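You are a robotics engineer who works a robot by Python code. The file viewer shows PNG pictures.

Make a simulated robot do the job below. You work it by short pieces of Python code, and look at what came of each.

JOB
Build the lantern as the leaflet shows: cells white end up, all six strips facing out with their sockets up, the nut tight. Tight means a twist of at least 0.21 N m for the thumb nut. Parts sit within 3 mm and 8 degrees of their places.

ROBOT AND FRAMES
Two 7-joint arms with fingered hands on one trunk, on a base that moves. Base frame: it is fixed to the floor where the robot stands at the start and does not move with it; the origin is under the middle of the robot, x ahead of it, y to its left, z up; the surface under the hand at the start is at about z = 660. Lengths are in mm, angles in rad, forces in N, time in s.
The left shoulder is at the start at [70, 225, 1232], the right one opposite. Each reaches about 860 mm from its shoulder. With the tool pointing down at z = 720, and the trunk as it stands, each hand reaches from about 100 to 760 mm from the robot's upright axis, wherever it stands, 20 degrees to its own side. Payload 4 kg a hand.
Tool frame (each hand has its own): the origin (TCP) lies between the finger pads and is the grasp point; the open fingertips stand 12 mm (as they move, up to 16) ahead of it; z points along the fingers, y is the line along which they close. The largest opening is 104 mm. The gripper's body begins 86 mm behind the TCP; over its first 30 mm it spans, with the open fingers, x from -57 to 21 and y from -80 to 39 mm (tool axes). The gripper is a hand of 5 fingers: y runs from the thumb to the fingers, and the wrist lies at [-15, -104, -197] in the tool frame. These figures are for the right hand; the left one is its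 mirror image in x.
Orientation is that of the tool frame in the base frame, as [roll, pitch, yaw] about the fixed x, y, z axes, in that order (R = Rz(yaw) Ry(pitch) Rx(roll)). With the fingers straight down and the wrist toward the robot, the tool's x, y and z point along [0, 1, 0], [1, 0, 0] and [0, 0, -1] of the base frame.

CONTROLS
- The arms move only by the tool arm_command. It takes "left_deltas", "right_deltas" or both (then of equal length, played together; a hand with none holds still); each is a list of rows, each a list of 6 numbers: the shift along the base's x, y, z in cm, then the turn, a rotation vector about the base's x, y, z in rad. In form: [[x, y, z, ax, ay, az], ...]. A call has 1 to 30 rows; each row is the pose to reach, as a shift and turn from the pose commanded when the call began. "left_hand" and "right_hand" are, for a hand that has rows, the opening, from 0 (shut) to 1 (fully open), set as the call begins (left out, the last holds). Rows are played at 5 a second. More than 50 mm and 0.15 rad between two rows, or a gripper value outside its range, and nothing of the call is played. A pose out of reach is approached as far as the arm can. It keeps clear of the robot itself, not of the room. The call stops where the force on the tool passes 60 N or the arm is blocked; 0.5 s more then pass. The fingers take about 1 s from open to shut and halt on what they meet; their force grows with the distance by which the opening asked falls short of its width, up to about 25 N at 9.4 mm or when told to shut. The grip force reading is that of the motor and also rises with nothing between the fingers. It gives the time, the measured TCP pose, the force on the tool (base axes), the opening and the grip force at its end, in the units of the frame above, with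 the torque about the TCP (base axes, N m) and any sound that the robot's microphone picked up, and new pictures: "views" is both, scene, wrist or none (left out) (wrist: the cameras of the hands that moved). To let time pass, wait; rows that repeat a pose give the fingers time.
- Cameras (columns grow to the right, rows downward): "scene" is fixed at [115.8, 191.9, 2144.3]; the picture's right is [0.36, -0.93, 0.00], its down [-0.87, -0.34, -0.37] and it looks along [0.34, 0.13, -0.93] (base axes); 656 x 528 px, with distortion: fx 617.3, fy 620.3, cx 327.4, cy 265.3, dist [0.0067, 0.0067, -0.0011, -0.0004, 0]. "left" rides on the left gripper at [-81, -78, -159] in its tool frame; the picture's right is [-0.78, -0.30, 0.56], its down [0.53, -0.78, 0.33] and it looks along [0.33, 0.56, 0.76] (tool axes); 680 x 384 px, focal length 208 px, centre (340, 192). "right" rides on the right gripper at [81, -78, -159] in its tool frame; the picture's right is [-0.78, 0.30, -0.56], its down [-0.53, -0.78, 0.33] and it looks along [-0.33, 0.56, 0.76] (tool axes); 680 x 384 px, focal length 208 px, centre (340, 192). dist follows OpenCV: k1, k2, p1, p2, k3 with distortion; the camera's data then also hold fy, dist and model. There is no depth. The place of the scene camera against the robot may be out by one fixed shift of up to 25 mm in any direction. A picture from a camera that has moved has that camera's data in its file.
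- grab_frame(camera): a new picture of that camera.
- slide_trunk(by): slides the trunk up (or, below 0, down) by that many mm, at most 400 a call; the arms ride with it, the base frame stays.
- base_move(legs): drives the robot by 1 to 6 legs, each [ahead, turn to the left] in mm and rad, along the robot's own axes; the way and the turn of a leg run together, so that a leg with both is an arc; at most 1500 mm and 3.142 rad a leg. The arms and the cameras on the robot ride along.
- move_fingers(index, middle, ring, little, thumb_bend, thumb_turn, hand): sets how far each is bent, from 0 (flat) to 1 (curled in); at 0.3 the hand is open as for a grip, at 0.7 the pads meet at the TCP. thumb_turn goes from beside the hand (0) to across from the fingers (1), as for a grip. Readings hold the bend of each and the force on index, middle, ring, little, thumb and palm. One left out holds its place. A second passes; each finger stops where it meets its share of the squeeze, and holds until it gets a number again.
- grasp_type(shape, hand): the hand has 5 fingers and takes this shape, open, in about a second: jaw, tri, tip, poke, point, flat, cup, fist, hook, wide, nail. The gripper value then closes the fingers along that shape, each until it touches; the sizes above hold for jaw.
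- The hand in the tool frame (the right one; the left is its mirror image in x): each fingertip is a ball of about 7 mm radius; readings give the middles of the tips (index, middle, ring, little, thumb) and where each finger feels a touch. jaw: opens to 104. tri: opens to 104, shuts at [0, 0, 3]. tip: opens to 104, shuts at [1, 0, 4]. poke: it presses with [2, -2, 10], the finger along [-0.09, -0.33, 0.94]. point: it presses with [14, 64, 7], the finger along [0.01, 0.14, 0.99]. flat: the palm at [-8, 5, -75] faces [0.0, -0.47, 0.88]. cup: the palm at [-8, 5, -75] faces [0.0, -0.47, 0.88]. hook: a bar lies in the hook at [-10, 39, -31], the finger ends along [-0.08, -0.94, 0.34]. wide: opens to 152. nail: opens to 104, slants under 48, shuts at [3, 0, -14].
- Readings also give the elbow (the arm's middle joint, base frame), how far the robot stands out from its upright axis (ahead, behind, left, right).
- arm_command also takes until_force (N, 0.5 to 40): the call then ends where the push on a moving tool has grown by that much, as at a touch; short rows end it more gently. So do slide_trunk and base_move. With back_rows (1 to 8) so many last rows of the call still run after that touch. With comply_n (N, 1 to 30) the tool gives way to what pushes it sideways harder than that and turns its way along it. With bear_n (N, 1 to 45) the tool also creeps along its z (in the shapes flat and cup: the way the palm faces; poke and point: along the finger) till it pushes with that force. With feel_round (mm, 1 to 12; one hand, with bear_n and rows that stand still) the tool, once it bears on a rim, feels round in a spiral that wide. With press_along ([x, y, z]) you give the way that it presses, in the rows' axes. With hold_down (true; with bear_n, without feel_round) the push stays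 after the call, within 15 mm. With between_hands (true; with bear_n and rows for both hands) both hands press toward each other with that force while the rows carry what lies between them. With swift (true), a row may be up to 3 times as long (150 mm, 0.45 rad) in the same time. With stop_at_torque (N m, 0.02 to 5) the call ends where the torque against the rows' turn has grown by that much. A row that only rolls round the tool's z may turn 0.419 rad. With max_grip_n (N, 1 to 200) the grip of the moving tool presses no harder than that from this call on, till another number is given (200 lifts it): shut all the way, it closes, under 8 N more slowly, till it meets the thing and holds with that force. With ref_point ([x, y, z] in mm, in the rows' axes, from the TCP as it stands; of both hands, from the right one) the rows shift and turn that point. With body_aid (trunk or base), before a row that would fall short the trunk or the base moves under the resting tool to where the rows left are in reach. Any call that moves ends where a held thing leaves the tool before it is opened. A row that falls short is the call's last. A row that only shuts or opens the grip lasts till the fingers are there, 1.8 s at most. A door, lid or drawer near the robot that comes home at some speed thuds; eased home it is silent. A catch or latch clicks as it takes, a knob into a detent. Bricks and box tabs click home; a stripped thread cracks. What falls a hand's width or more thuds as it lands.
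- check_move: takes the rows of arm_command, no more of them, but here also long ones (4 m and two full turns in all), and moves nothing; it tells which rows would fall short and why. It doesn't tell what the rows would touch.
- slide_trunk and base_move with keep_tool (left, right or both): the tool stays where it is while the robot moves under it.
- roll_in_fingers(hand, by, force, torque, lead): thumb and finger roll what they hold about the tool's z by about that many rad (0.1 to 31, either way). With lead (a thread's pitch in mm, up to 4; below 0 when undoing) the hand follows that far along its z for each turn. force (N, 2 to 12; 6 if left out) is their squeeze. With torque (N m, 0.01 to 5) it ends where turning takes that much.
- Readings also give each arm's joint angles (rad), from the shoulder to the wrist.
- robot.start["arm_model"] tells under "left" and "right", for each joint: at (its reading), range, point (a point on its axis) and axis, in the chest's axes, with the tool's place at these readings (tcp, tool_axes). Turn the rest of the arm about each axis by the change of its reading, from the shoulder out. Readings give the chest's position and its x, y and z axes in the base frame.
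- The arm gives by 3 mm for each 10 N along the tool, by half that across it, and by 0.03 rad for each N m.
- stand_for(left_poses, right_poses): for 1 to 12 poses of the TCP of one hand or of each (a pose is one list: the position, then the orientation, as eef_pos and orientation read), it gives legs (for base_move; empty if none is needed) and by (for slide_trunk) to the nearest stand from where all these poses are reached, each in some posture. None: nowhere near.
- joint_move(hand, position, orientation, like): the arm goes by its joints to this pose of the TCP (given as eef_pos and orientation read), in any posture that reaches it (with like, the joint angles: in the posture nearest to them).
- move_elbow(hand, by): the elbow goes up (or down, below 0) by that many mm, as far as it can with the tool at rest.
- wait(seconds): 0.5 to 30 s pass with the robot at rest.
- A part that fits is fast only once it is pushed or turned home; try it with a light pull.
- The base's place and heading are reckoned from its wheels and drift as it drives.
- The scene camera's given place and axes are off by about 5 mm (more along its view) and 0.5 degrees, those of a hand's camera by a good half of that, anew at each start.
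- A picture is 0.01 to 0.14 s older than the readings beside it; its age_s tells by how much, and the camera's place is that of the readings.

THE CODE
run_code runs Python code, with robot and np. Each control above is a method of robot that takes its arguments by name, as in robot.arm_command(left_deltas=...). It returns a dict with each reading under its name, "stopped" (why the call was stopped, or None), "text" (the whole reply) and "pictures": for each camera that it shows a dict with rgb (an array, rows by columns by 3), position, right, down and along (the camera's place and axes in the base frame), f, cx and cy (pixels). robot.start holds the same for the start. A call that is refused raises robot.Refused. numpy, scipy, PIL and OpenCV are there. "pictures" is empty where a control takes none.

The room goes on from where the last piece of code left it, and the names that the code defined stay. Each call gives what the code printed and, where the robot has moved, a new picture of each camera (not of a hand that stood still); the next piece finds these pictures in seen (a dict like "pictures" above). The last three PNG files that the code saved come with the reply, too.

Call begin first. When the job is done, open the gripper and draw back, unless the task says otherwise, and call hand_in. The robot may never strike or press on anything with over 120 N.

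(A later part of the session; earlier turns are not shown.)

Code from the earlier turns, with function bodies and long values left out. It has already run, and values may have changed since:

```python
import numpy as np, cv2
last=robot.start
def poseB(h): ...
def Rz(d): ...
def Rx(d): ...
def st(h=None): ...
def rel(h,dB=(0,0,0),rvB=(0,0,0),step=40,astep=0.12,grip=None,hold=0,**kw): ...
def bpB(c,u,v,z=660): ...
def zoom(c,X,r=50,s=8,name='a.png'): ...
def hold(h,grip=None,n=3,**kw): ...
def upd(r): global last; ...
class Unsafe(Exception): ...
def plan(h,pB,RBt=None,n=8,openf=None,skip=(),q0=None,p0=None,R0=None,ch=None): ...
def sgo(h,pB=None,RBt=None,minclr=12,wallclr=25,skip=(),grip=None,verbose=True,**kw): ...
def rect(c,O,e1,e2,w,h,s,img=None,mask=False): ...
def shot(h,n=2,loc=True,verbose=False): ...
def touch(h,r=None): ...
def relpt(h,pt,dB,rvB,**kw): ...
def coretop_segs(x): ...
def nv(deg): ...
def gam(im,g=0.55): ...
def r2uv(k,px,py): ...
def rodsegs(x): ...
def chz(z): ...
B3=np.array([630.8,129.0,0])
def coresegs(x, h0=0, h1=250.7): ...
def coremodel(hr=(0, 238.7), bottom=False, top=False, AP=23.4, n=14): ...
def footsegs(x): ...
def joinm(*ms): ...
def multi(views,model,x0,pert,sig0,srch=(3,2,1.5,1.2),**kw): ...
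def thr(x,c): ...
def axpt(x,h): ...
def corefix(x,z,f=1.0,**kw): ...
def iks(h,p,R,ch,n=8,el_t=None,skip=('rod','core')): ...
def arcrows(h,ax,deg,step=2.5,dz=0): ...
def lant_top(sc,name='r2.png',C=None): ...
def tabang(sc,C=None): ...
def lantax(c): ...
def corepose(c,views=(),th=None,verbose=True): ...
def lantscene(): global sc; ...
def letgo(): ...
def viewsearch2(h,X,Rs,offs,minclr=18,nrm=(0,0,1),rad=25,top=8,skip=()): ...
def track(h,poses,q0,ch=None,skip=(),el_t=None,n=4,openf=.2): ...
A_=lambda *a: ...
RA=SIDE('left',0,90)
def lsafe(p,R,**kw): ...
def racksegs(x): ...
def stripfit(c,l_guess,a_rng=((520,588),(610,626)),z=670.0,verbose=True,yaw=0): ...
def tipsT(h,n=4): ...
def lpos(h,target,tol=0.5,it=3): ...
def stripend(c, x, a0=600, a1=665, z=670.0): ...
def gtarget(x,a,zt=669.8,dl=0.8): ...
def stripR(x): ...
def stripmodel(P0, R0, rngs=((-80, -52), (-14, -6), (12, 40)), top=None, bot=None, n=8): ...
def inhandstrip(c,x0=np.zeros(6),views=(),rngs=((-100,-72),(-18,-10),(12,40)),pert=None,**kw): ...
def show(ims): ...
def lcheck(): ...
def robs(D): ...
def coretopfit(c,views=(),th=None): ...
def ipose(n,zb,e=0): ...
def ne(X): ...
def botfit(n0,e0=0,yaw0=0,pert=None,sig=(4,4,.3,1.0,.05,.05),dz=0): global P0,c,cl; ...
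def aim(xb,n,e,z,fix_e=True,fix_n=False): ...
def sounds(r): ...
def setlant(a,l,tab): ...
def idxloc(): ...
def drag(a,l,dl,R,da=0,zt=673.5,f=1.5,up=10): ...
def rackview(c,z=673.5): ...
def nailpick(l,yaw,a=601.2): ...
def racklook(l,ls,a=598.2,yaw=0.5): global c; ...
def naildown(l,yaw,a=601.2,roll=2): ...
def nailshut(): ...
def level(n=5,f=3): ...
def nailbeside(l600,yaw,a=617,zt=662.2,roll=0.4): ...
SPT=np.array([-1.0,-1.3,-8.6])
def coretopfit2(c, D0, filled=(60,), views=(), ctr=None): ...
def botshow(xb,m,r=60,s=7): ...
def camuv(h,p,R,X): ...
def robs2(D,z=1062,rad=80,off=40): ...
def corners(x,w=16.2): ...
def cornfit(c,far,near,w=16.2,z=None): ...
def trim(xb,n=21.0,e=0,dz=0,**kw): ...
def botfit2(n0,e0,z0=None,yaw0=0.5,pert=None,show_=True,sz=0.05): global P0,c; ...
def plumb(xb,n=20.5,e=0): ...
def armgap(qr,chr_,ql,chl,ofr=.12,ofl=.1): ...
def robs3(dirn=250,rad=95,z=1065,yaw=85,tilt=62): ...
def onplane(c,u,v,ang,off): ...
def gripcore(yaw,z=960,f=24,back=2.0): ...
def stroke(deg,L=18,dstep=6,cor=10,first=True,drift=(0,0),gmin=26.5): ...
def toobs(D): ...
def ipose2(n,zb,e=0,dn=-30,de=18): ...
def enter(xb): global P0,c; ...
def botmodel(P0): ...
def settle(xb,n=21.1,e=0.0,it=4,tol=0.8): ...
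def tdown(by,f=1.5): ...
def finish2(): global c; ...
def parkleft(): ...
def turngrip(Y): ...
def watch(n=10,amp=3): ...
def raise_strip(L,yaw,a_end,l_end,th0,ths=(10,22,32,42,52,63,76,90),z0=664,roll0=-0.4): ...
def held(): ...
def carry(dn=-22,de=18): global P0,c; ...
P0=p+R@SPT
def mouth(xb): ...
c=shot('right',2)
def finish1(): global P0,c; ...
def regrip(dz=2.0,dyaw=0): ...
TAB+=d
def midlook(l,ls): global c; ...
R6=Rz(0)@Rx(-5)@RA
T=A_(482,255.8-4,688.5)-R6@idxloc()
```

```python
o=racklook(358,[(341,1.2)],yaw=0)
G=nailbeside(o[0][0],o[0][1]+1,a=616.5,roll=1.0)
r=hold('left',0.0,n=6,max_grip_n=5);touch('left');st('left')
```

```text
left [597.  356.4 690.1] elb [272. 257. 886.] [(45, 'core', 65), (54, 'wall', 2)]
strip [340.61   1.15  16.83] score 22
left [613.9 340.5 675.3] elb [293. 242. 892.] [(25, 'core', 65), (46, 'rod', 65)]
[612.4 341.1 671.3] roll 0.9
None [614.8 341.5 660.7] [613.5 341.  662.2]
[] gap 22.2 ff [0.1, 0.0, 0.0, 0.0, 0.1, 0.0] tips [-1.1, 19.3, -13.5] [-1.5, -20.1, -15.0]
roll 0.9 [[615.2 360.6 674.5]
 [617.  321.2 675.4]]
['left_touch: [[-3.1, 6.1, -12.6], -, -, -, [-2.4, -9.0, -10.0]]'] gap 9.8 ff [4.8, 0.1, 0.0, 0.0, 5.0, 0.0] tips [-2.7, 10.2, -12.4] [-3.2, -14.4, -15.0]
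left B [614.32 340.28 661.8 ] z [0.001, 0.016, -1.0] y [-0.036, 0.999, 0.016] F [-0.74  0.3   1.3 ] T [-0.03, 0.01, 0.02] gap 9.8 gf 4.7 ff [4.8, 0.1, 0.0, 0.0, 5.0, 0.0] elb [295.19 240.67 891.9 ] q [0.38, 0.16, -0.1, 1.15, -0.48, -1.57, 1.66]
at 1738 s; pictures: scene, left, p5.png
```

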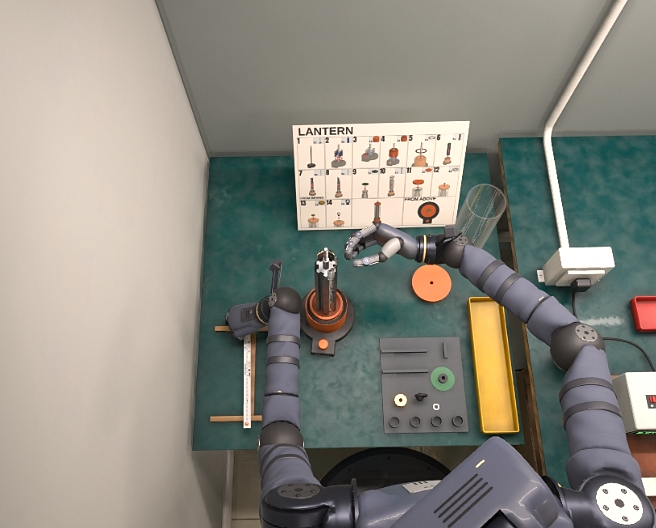

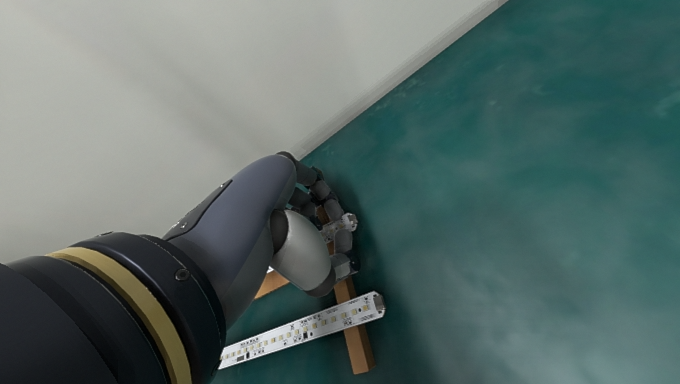

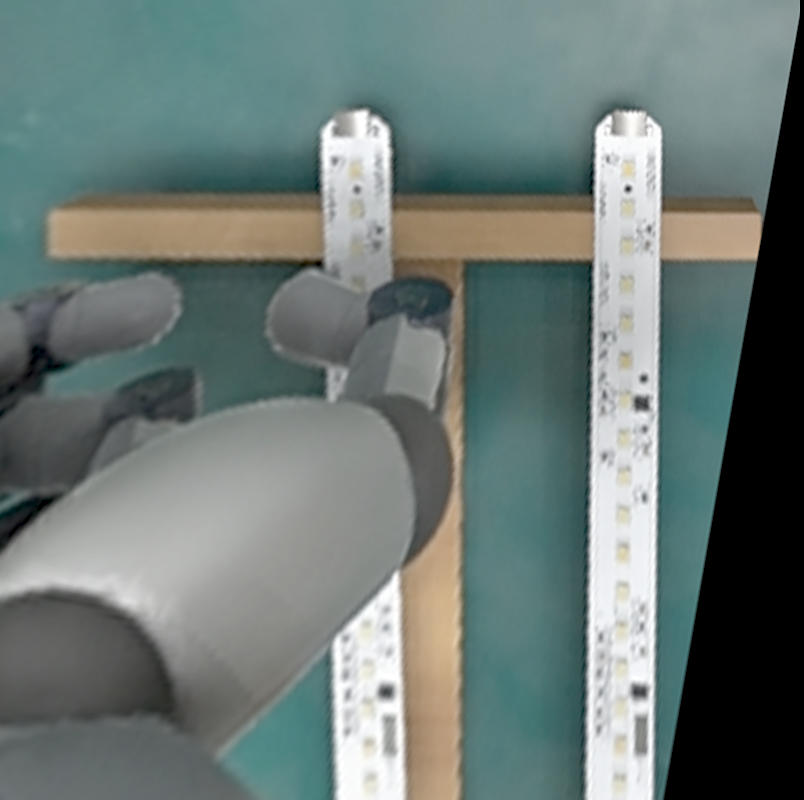

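```python
def repinch(dz,droll=0):
    hold('left',0.2,n=4,max_grip_n=5);p,R=poseB('left')
    relpt('left',p+R@SPT,[0,0,dz],np.radians([droll,0,0]),hold=2)
    r=hold('left',0.0,n=6,max_grip_n=5);touch('left');st('left')
repinch(1.6,0.4)
```

```text
['left_touch: [[-3.5, 7.2, -9.5], -, -, -, [-2.2, -9.3, -9.0]]'] gap 9.1 ff [6.4, 0.1, 0.2, 0.1, 4.9, 0.0] tips [-3.2, 10.0, -13.4] [-2.4, -13.5, -15.0]
left B [614.  341.6 663.1] z [0.004, 0.025, -1.0] y [-0.043, 0.999, 0.025] F [0.39 0.16 2.1 ] T [-0.04, -0.01, -0.02] gap 9.1 gf 4.7 ff [6.4, 0.1, 0.2, 0.1, 4.9, 0.0] elb [294.33 242.   892.3 ] q [0.39, 0.16, -0.1, 1.14, -0.49, -1.58, 1.67]
at 1743 s; pictures: scene
```

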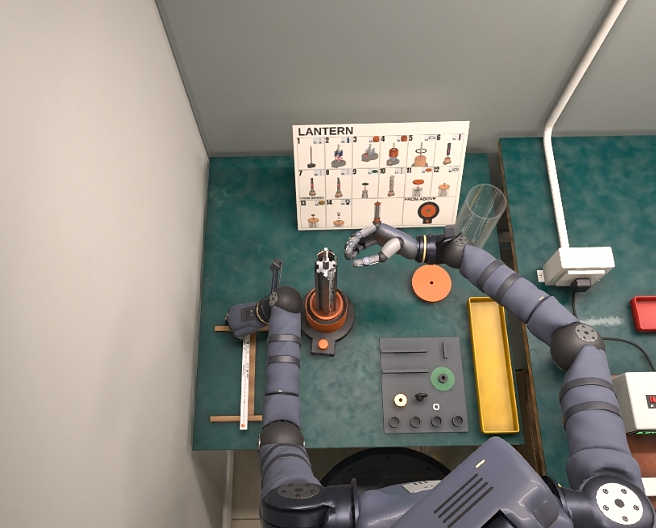

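```python
CT=np.r_[B3[:2],1004.5];D=TAB+334-360;print(D)
def firm():
    r=rel('left',[0,0,6],step=3,hold=1);touch('left')
    r=hold('left',0.0,n=4,max_grip_n=9);touch('left')
    for k in range(3):
        for by in(25,-25):r=upd(robot.slide_trunk(by=float(by),keep_tool='right'))
        print(r['left_finger_force']);touch('left');held()
        if r['left_finger_force']>7.5:break
sgo('right',*robs3(235,135,1110,90,55),minclr=15,step=25,astep=0.1)
firm()
```

```text
148.3
right [631.6  54.4 929.7] elb [ 467. -330. 1245.] [(46, 'core', 6), (67, 'rod', 6)]
['left_touch: [[-1.4, 5.9, -9.5], -, -, -, [0.2, -8.7, -8.0]]'] gap 8.9 ff [8.0, 0.1, 0.1, 0.0, 4.3, 0.0] tips [-3.2, 10.0, -13.4] [-2.4, -13.5, -15.0]
['left_touch: [[-3.3, 5.4, -11.7], -, -, -, [-2.6, -10.1, -7.2]]'] gap 8.6 ff [9.4, 0.0, 0.0, 0.0, 7.5, 0.0] tips [-4.0, 9.6, -14.9] [-3.2, -14.0, -13.9]
9.5
['left_touch: [[-2.3, 5.1, -10.3], -, -, -, [-1.8, -9.8, -5.9]]'] gap 7.5 ff [11.7, 0.0, 0.1, 0.0, 8.2, 0.0] tips [-3.3, 10.4, -14.8] [-1.5, -13.1, -13.8]
at 1750 s; pictures: scene, right, left
```

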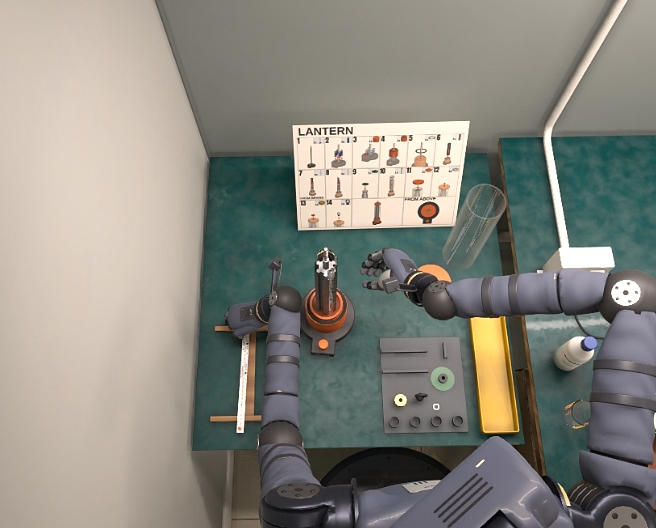

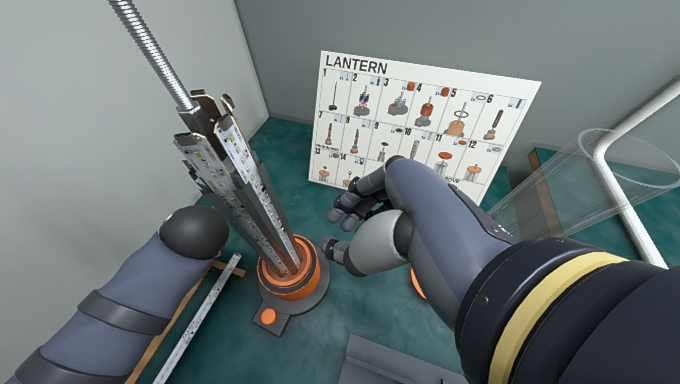

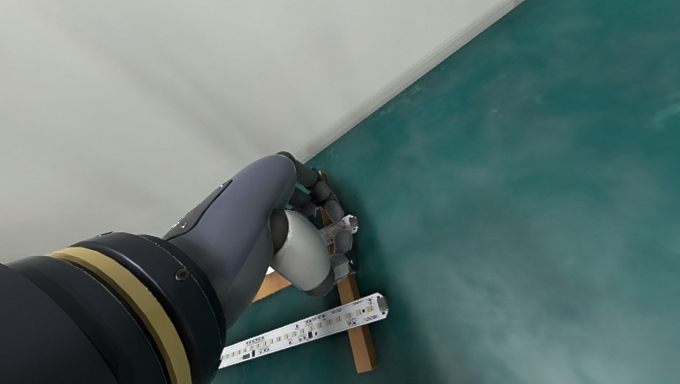

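```python
import re
def touchavg(n=6):
    T=[]
    for k in range(n):
        r=upd(robot.wait(seconds=0.5));t=[x for x in r['text'].split('\n') if 'left_touch' in x][0]
        v=re.findall(r'\[(-?[\d.]+), (-?[\d.]+), (-?[\d.]+)\]',t);T.append(np.array(v,float)[[0,-1]])
    print(np.mean(T,0).round(1),r['left_finger_gap'],r['left_finger forces']);return np.mean(T,0)
touchavg()
c=shot('left',2);p,R=poseB('left');show([gam(zoom(c,p+R@SPT,r=50,s=8,name=None))])
```

```text
[[-1.9  6.3 -9.3]
 [ 0.5 -9.4 -7.9]] 8.1 [12.5, 0.0, 0.0, 0.0, 8.9, 0.1]
at 1753 s; pictures: scene, p6.png
```

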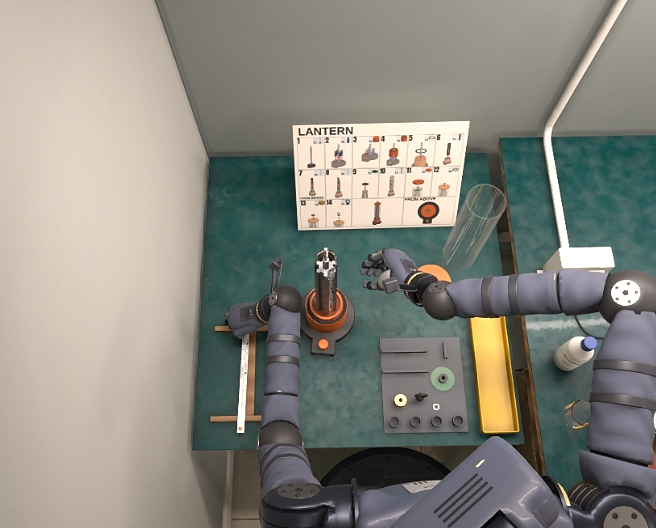

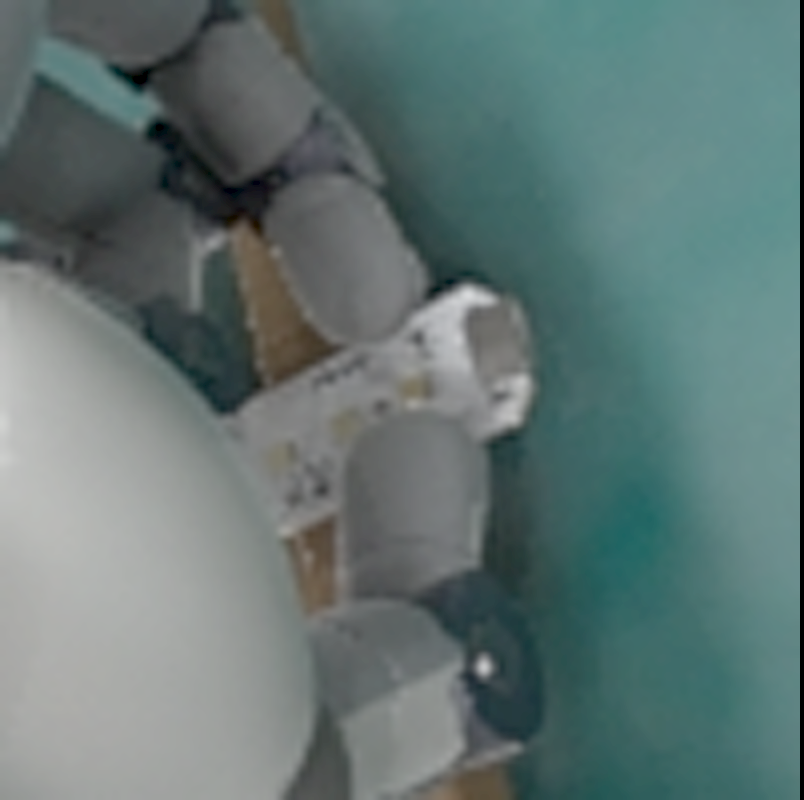

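```python
LP=269
raise_strip(LP,0,580,355,2,z0=666,roll0=-1.4)
r=upd(robot.slide_trunk(by=float(1436-last['chest position'][2]),until_force=15,keep_tool='right'));print(r['stopped']);touch('left');held()
sgo('right',*robs2(D),minclr=15,step=25,astep=0.1,until_force=4);held()
c=shot('right',3);xk,mk=coretopfit2(c,D,filled=(60,120,180,240),ctr=CT)
if abs(xk[2]-1004.4)>1.2 or np.hypot(*(xk[:2]-CT[:2]))>4:raise Unsafe('fit')
CT=xk[:3].copy();D=xk[3];setlant(CT[0],CT[1],TAB)
carry(-28,16)
```

```text
10 [612. 343. 711.] elb [253. 262. 879.] 8.1 9.0 [13.1, 0.0, 0.0, 0.0, 8.9, 0.0] ['left_touch: [[-2.7, 6.0, -8.9], -, -, -, [-0.3, -9.1, -7.6]]']
22 [610. 344. 764.] elb [220. 267. 874.] 8.1 9.2 [13.3, 0.0, 0.0, 0.0, 8.7, 0.0] ['left_touch: [[-1.4, 6.2, -9.3], -, -, -, [-0.1, -9.5, -6.5]]']
32 [607. 347. 800.] elb [198. 273. 873.] 8.1 8.4 [13.2, 0.0, 0.1, 0.1, 8.7, 0.1] ['left_touch: [[-2.5, 5.6, -8.8], -, -, -, [-0.2, -9.1, -7.8]]']
42 [606. 347. 839.] elb [170. 272. 866.] 8.1 8.7 [12.9, 0.1, 0.1, 0.0, 8.6, 0.1] ['left_touch: [[-1.7, 6.0, -9.0], -, -, -, [-0.4, -8.8, -7.9]]']
52 [601. 352. 872.] elb [147. 277. 869.] 8.1 8.8 [12.8, 0.0, 0.0, 0.1, 8.6, 0.0] ['left_touch: [[-1.8, 5.9, -9.4], -, -, -, [0.7, -8.8, -6.1]]']
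63 [597. 351. 900.] elb [126. 267. 865.] 8.1 8.5 [12.1, 0.1, 0.0, 0.1, 7.6, 0.1] ['left_touch: [[-2.7, 6.5, -9.3], -, -, -, [-0.4, -9.1, -6.8]]']
76 [595. 355. 928.] elb [104. 256. 865.] 8.1 8.6 [11.6, 0.0, 0.0, 0.1, 8.6, 0.1] ['left_touch: [[-1.9, 5.0, -10.0], -, -, -, [-1.1, -9.8, -6.2]]']
90 [588. 355. 937.] elb [ 88. 239. 865.] 8.1 9.4 [11.1, 0.0, 0.0, 0.1, 8.5, 0.1] ['left_touch: [[-1.9, 5.7, -10.2], -, -, -, [-0.6, -10.3, -7.2]]']
None
['left_touch: [[-1.9, 5.4, -7.6], -, -, -, [-0.5, -8.7, -6.9]]'] gap 7.2 ff [13.7, 0.1, 0.0, 0.1, 6.8, 0.0] tips [-2.8, 10.9, -12.9] [-3.5, -12.9, -14.8]
right [594.9  59.8 882.7] elb [ 376. -195. 1202.] [(43, 'core', 51), (57, 'rod', 51)]
best [ 628.44  140.84 1004.74  149.11] score 57 of 60
left [ 589.9  269.8 1290.8] elb [ 126.  263. 1114.] [(139, 'wall', 35), (213, 'rod', 26)]
left [ 590.9  181.3 1287.8] elb [ 111.  298. 1125.] [(106, 'wall', 64), (165, 'rod', 25)]
left [ 605.6  160.5 1282.7] elb [ 127.  277. 1116.] [(123, 'wall', 64), (148, 'rod', 22)]
['left_touch: [[-3.3, 6.3, -7.3], -, -, -, [-3.0, -8.6, -6.4]]'] gap 6.7 ff [16.5, 0.0, 0.1, 0.1, 7.2, 0.0] tips [-3.9, 10.0, -12.7] [-3.2, -13.4, -14.2]
[  38.4   -3.9 1282.9]
at 1791 s; pictures: scene, right, left, p0.png
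```

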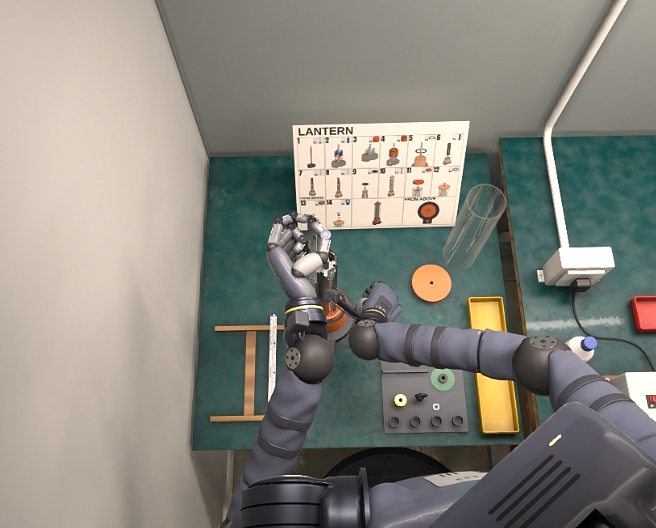

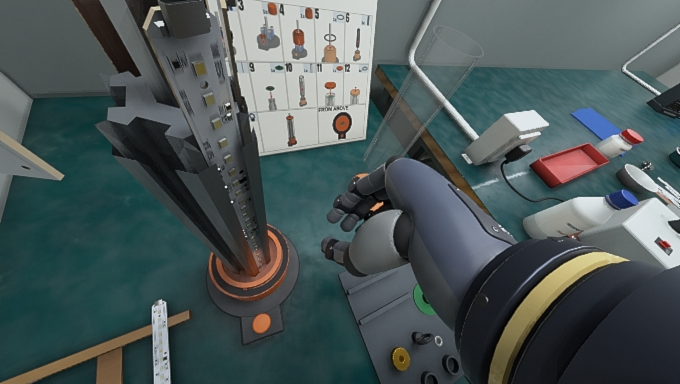

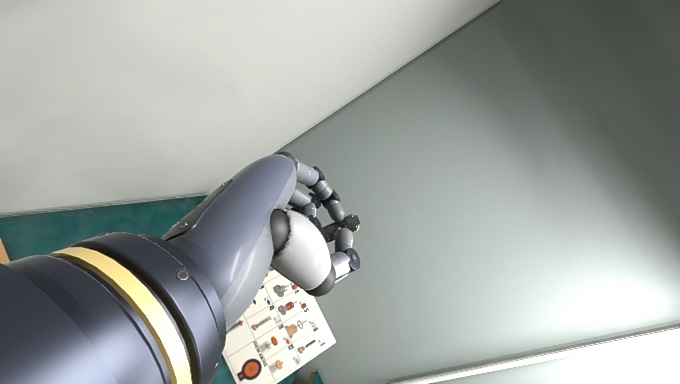

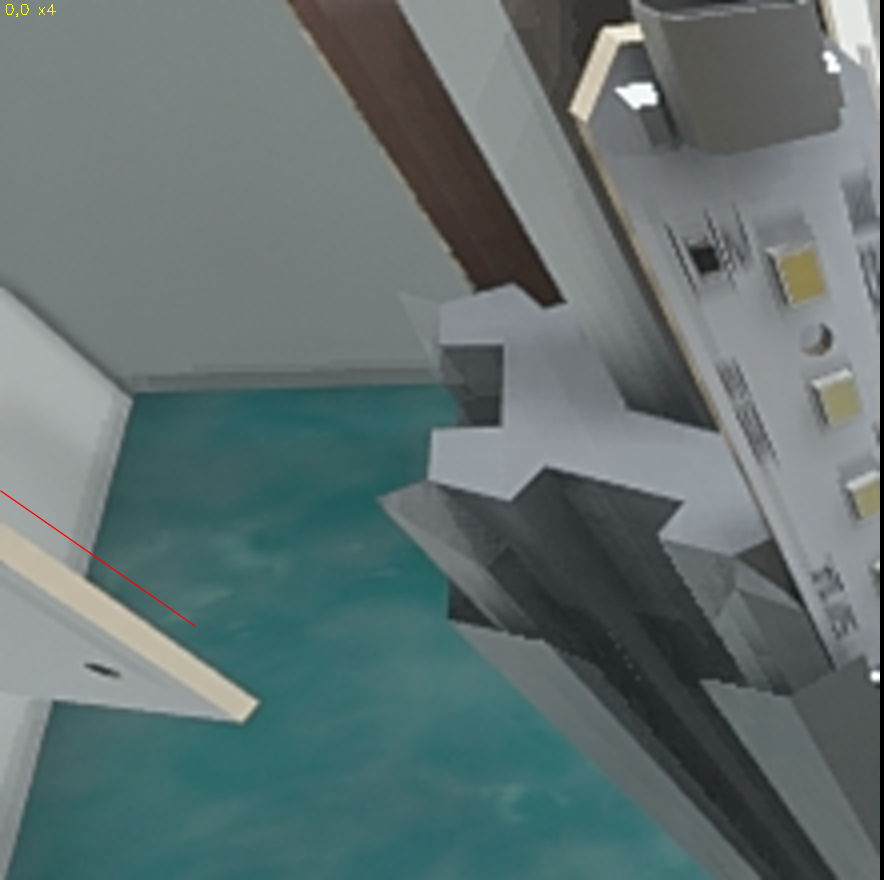

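```python
k=ne(np.ravel(bpB(c,243/4,723/4,P0[2]-LP)));print(k)
x=np.array([k[0],k[1]-8.1,k[2],0]);aim(x,26,0,1010.5,fix_n=True)
xb=botfit2(26,0,pert=[(dn,de) for dn in(-3,-1.5,0,1.5,3) for de in(-3,-1.5,0,1.5,3)]);touch('left')
```

```text
[  43.3    1.8 1013.9]
best [  25.62    1.08 1011.11    7.44   16.2     1.2 ] score 43 of 56
pinch [  24.3   -0.4 1280.1]
['left_touch: [[-3.7, 5.6, -7.9], -, -, -, [-3.6, -9.4, -7.2]]'] gap 6.7 ff [16.5, 0.0, 0.1, 0.0, 7.2, 0.0] tips [-3.9, 10.0, -12.7] [-3.2, -13.4, -14.2]
at 1793 s; pictures: scene, left, p1.png
```

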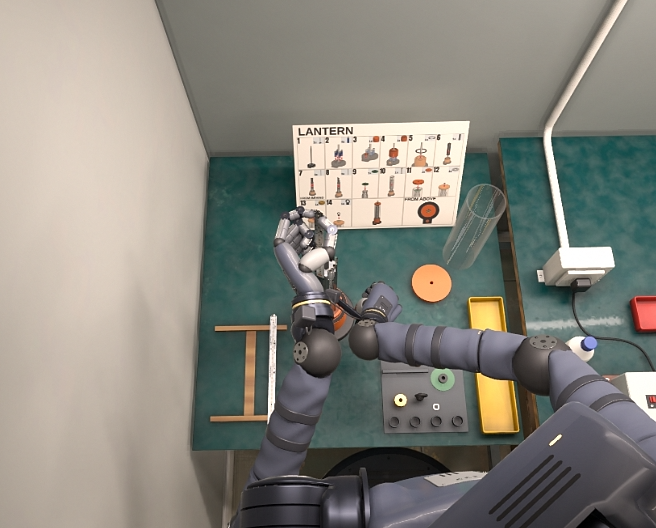

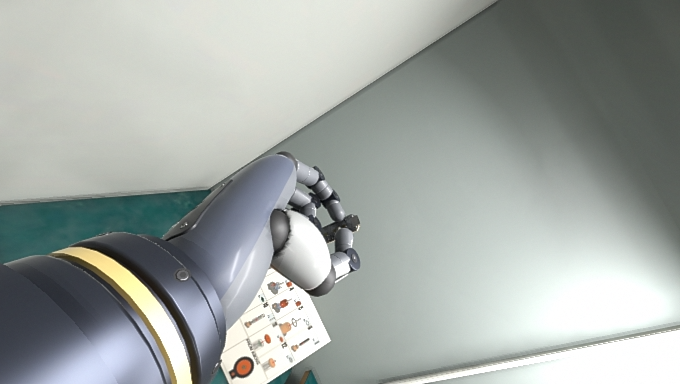

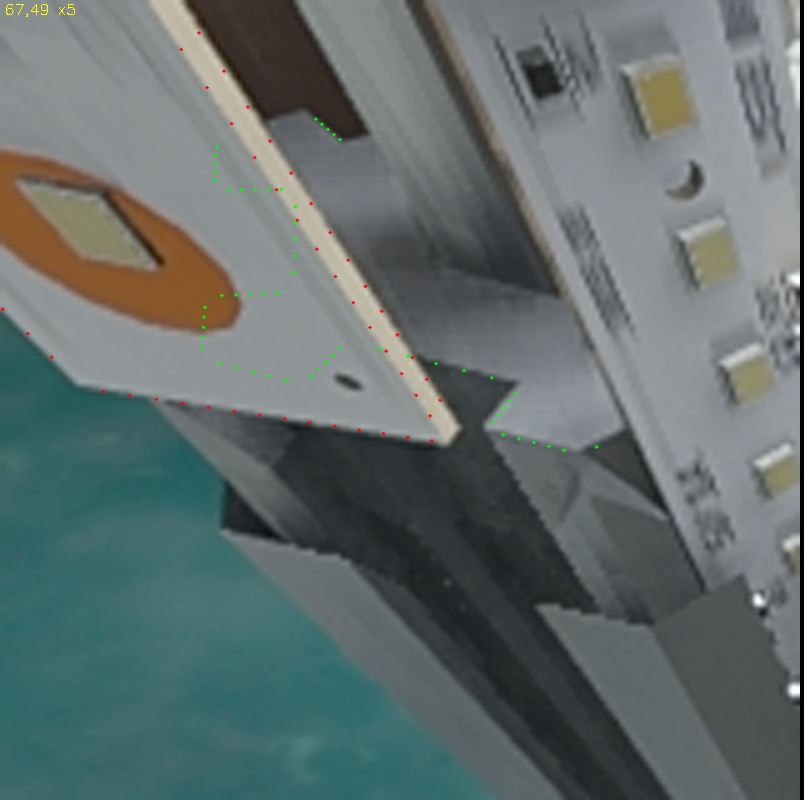

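```python
B_=np.r_[CT[:2],xb[2]]+xb[0]*nv(D)+xb[1]*nv(D+90)
relpt('left',B_,(22-xb[0])*nv(D)-xb[1]*nv(D+90)+[0,0,1008.5-xb[2]],np.radians([0,0,-6]),astep=0.02,hold=2)
xb=botfit2(22,0,yaw0=1.5,show_=False)
xb,ok=settle(xb,n=21.8,tol=1.0);print(ok)
if ok:print(mouth(xb))
xb=botfit2(20,0)
```

```text
best [  22.55    0.92 1009.09    0.71   16.2     1.2 ] score 49 of 56
pinch [  21.    -1.8 1278.1]
True
None [ 0.2 -0.3  0.1] [  22.8   -1.2 1267.3]
best [ 22.89   0.59 998.29   0.99  16.2    1.2 ] score 45 of 56
pinch [  22.8   -1.2 1267.3]
None
['left_touch: [[-5.3, 6.3, -8.4], -, -, -, [-2.7, -8.9, -6.9]]'] gap 6.7 ff [18.5, 0.1, 0.0, 0.1, 7.3, 0.1] tips [-3.9, 10.0, -12.7] [-3.2, -13.4, -14.2]
True
best [ 21.43   0.74 998.7    0.9   16.2    1.2 ] score 48 of 56
pinch [  14.8   -1.8 1267.7]
at 1797 s; pictures: scene, left, p2.png
```

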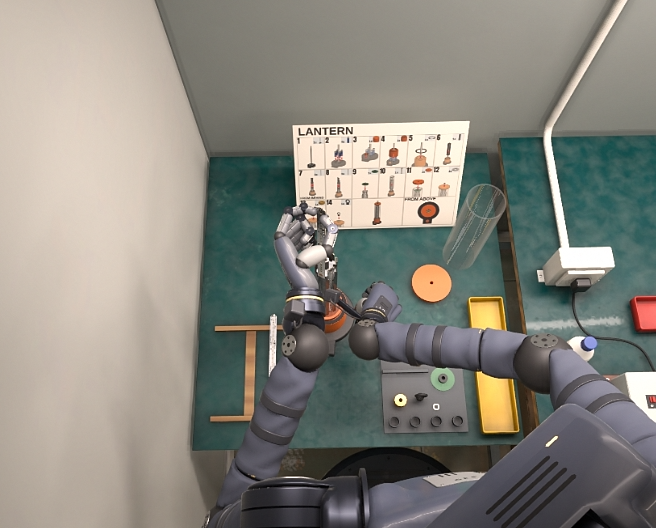

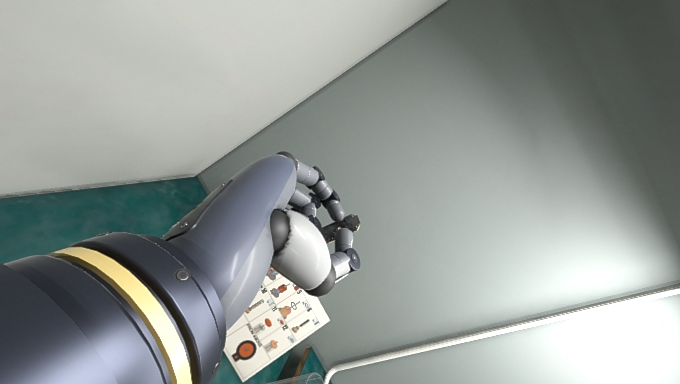

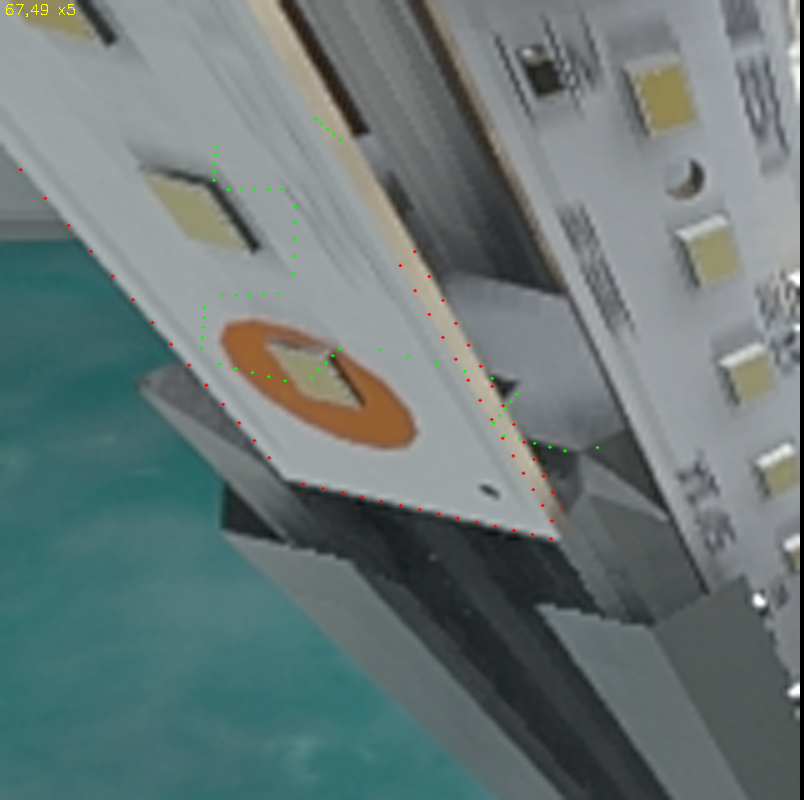

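```python
p,R=poseB('left');P0=p+R@SPT
relpt('left',P0,[0,0,0],np.cross([0,0,-1.],-1.8*nv(D+90)-1.0*nv(D))/LP,hold=2)
xb=botfit2(20,0);touch('left')
```

```text
best [ 21.41   0.57 998.46   0.98  16.2    1.2 ] score 47 of 56
pinch [  14.9   -2.  1267.5]
['left_touch: [[-5.2, 6.4, -8.0], -, -, -, [-2.9, -9.4, -7.0]]'] gap 6.7 ff [18.8, 0.0, 0.1, 0.1, 7.3, 0.0] tips [-3.9, 10.0, -12.7] [-3.6, -12.5, -13.5]
at 1797 s; pictures: scene, p3.png
```

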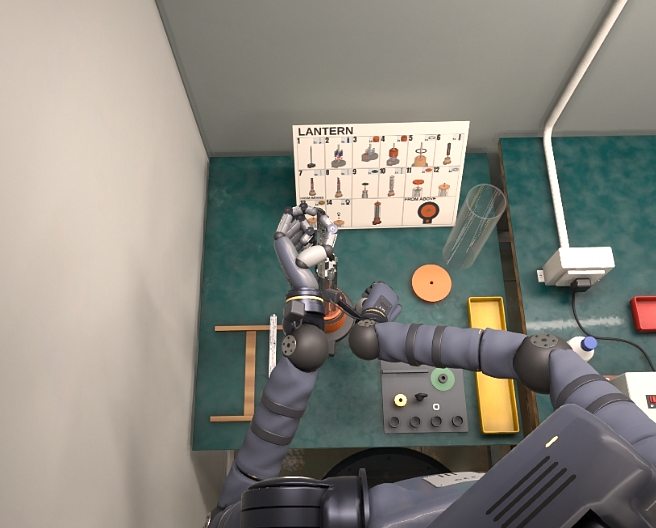

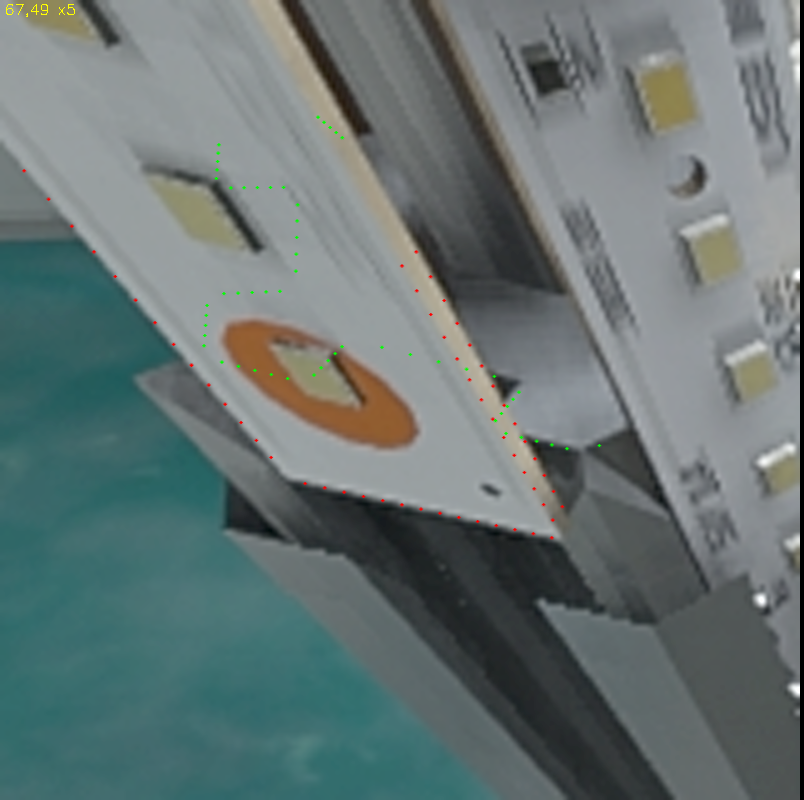

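```python
r=upd(robot.slide_trunk(by=3.0,until_force=5,keep_tool='right'))
p,R=poseB('left');P0=p+R@SPT
relpt('left',P0,[0,0,0],np.cross([0,0,-1.],-2.0*nv(D+90))/LP,hold=2)
xb=botfit2(20,0);touch('left')
```

```text
best [  17.95   -3.03 1000.95    1.38   16.2     1.2 ] score 48 of 56
pinch [  14.6   -0.9 1269.9]
['left_touch: [[-5.4, 5.7, -7.8], -, -, -, [-3.7, -9.3, -7.1]]'] gap 6.7 ff [18.0, 0.1, 0.0, 0.0, 7.3, 0.1] tips [-3.9, 10.0, -12.7] [-3.6, -12.5, -13.5]
at 1799 s; pictures: scene, left, p4.png
```

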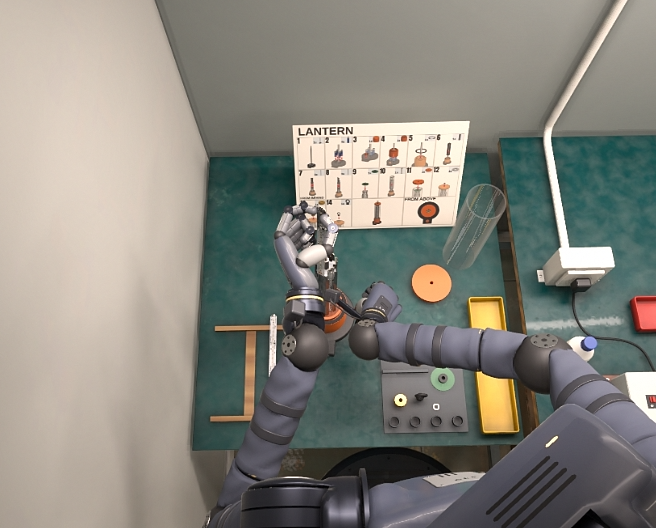

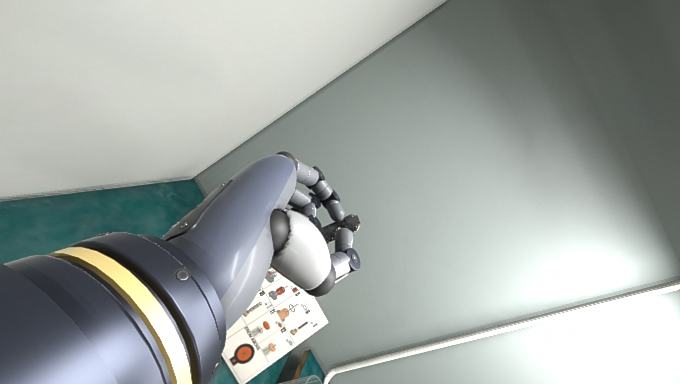

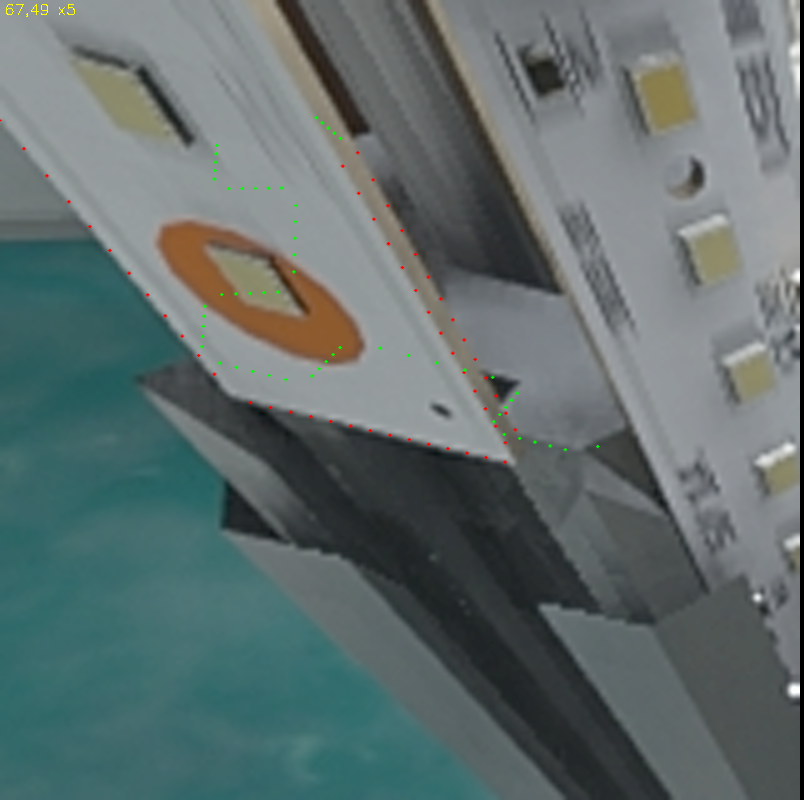

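```python
x,f=cornfit(c,(67+230/5,49+396/5),(67+513/5,49+465/5));print(x,P0[2]-x[2])
LP=267.3
r=tdown(22,2.0);touch('left')
c=shot('right',2);show([gam(zoom(c,np.r_[CT[:2],990]+18*nv(D),r=80,s=5,name=None))])
```

```text
[  18.56   -2.58 1001.81    0.22] 268.12762593630725
None [ 0.3 -0.1  0.1] [  14.8   -2.3 1247.8]
['left_touch: [[-4.7, 6.2, -8.1], -, -, -, [-2.8, -9.3, -6.9]]'] gap 6.7 ff [17.5, 0.1, 0.1, 0.0, 7.2, 0.0] tips [-3.9, 10.0, -12.7] [-3.6, -12.5, -13.5]
at 1801 s; pictures: scene, left, p5.png
```

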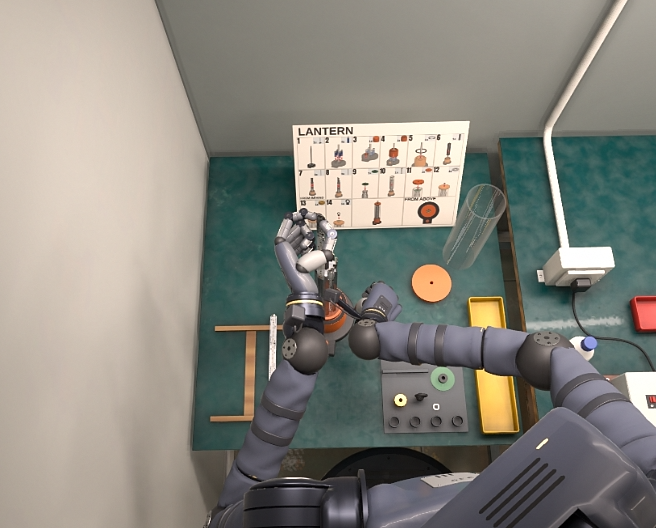

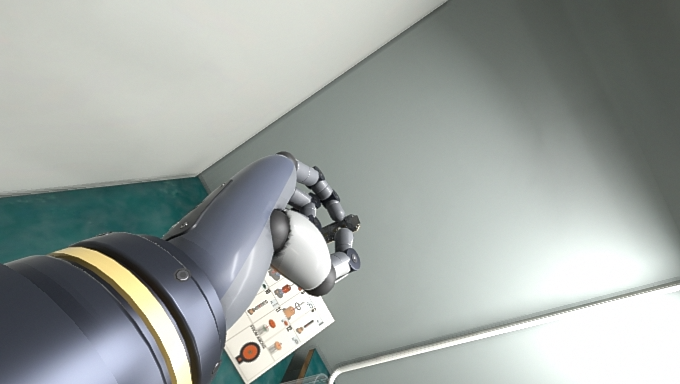

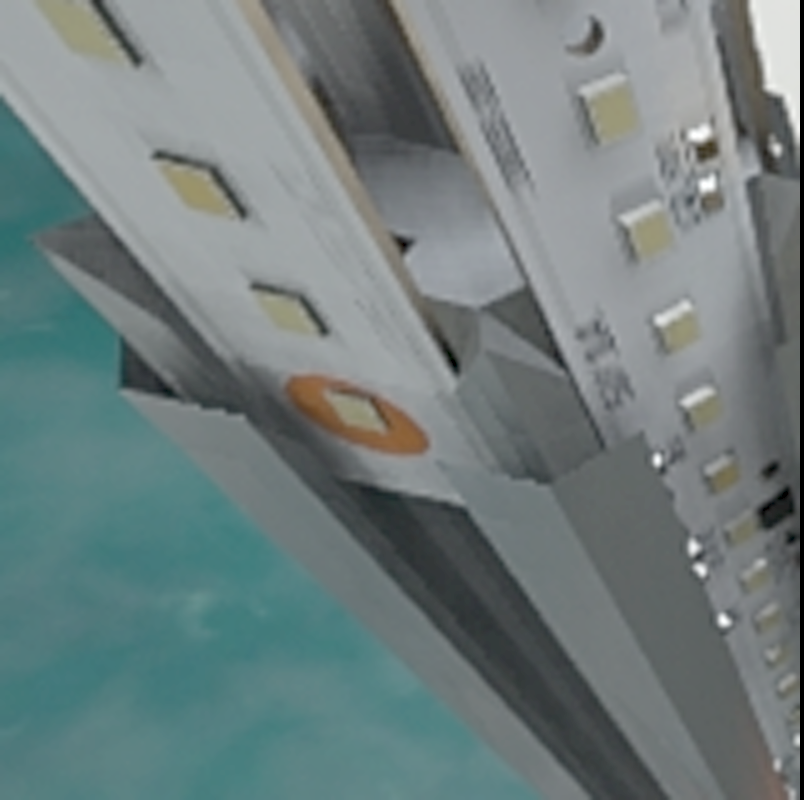

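```python
LP=268;print(lcheck())
finish1()
```

```text
[ 148.13  303.23 1091.7 ]
None [-0.2  0.4  0.1] [  18.2    0.4 1222.3]
gaps [125, 68, 67, 85]
right [641.3  68.  894.2] elb [ 418. -298. 1193.] [(34, 'core', 34), (54, 'rod', 34)]
None [-0.6  0.2 -0.6] [  20.     0.3 1133.5]
None [-0.4  0.3 -0.3] [  20.    -1.  1043.3]
None [-0.   0.4 -0.6] [  20.3   -0.7 1024.9]
['left_touch: [[-2.9, 6.2, -8.0], -, -, -, [-3.2, -8.5, -7.3]]'] gap 6.7 ff [17.2, 0.1, 0.0, 0.1, 7.3, 0.1] tips [-3.9, 10.0, -12.7] [-4.0, -13.5, -14.3]
at 1822 s; pictures: scene, right, left, p6.png
```

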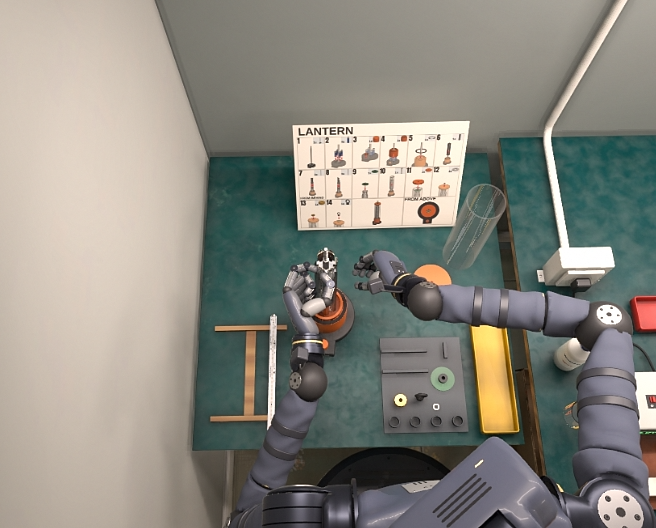

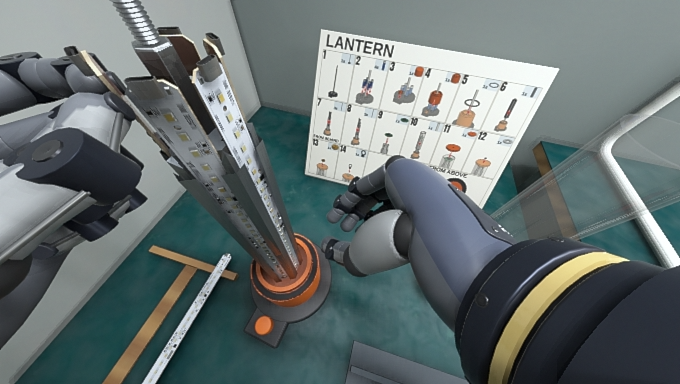

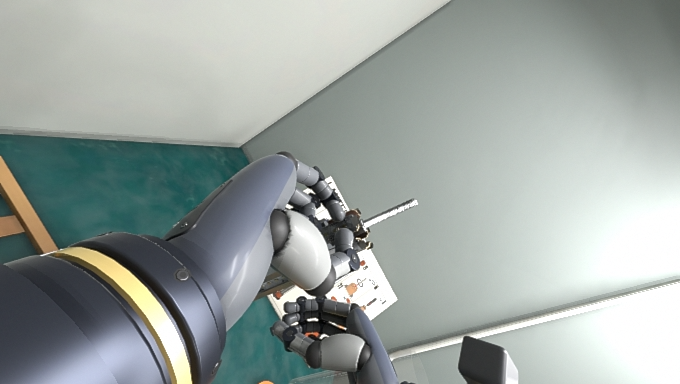

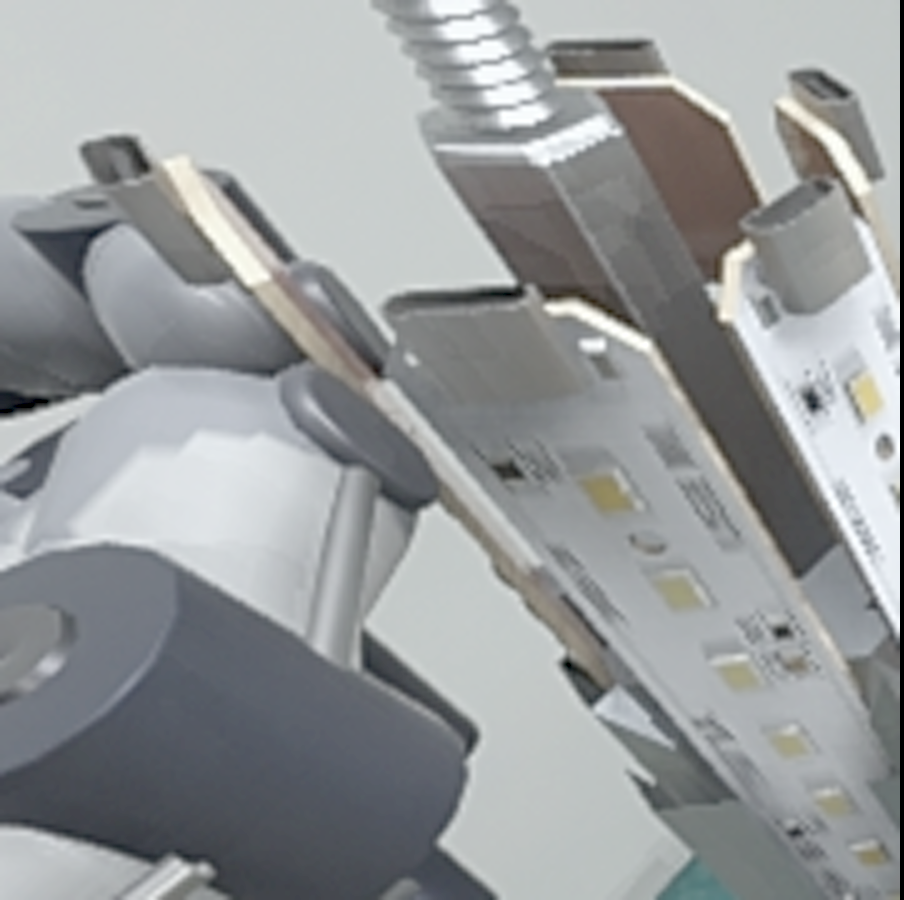

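```python
finish2()
```

```text
>> stopped in row 7 (left hand): the force on the tool changed by as much as was asked; the commanded pose now lies on the row's line, as far along as the tool got
stopped in row 7 (left hand): the force on the tool changed by as much as was asked; the commanded pose now lies on the row's line, as far along as the tool got [-0.2  0.4  0.9]
['left_touch: [[-4.0, 6.5, -9.2], -, -, -, [-2.8, -9.3, -7.1]]'] gap 6.7 ff [17.4, 0.0, 0.1, 0.1, 7.4, 0.0] tips [-3.9, 10.0, -12.7] [-4.0, -13.5, -14.3]
[  21.6   -0.7 1021.4] seat 1021.8
[] gap 16.4 ff [0.0, 0.0, 0.0, 0.0, 0.1, 0.1] tips [-2.3, 15.6, -13.7] [-2.4, -16.4, -14.4]
None
[] gap 16.4 ff [0.0, 0.0, 0.0, 0.0, 0.0, 0.0] tips [-2.3, 15.6, -13.7] [-2.4, -16.4, -14.4]
None
at 1829 s; pictures: scene, left, p0.png
```

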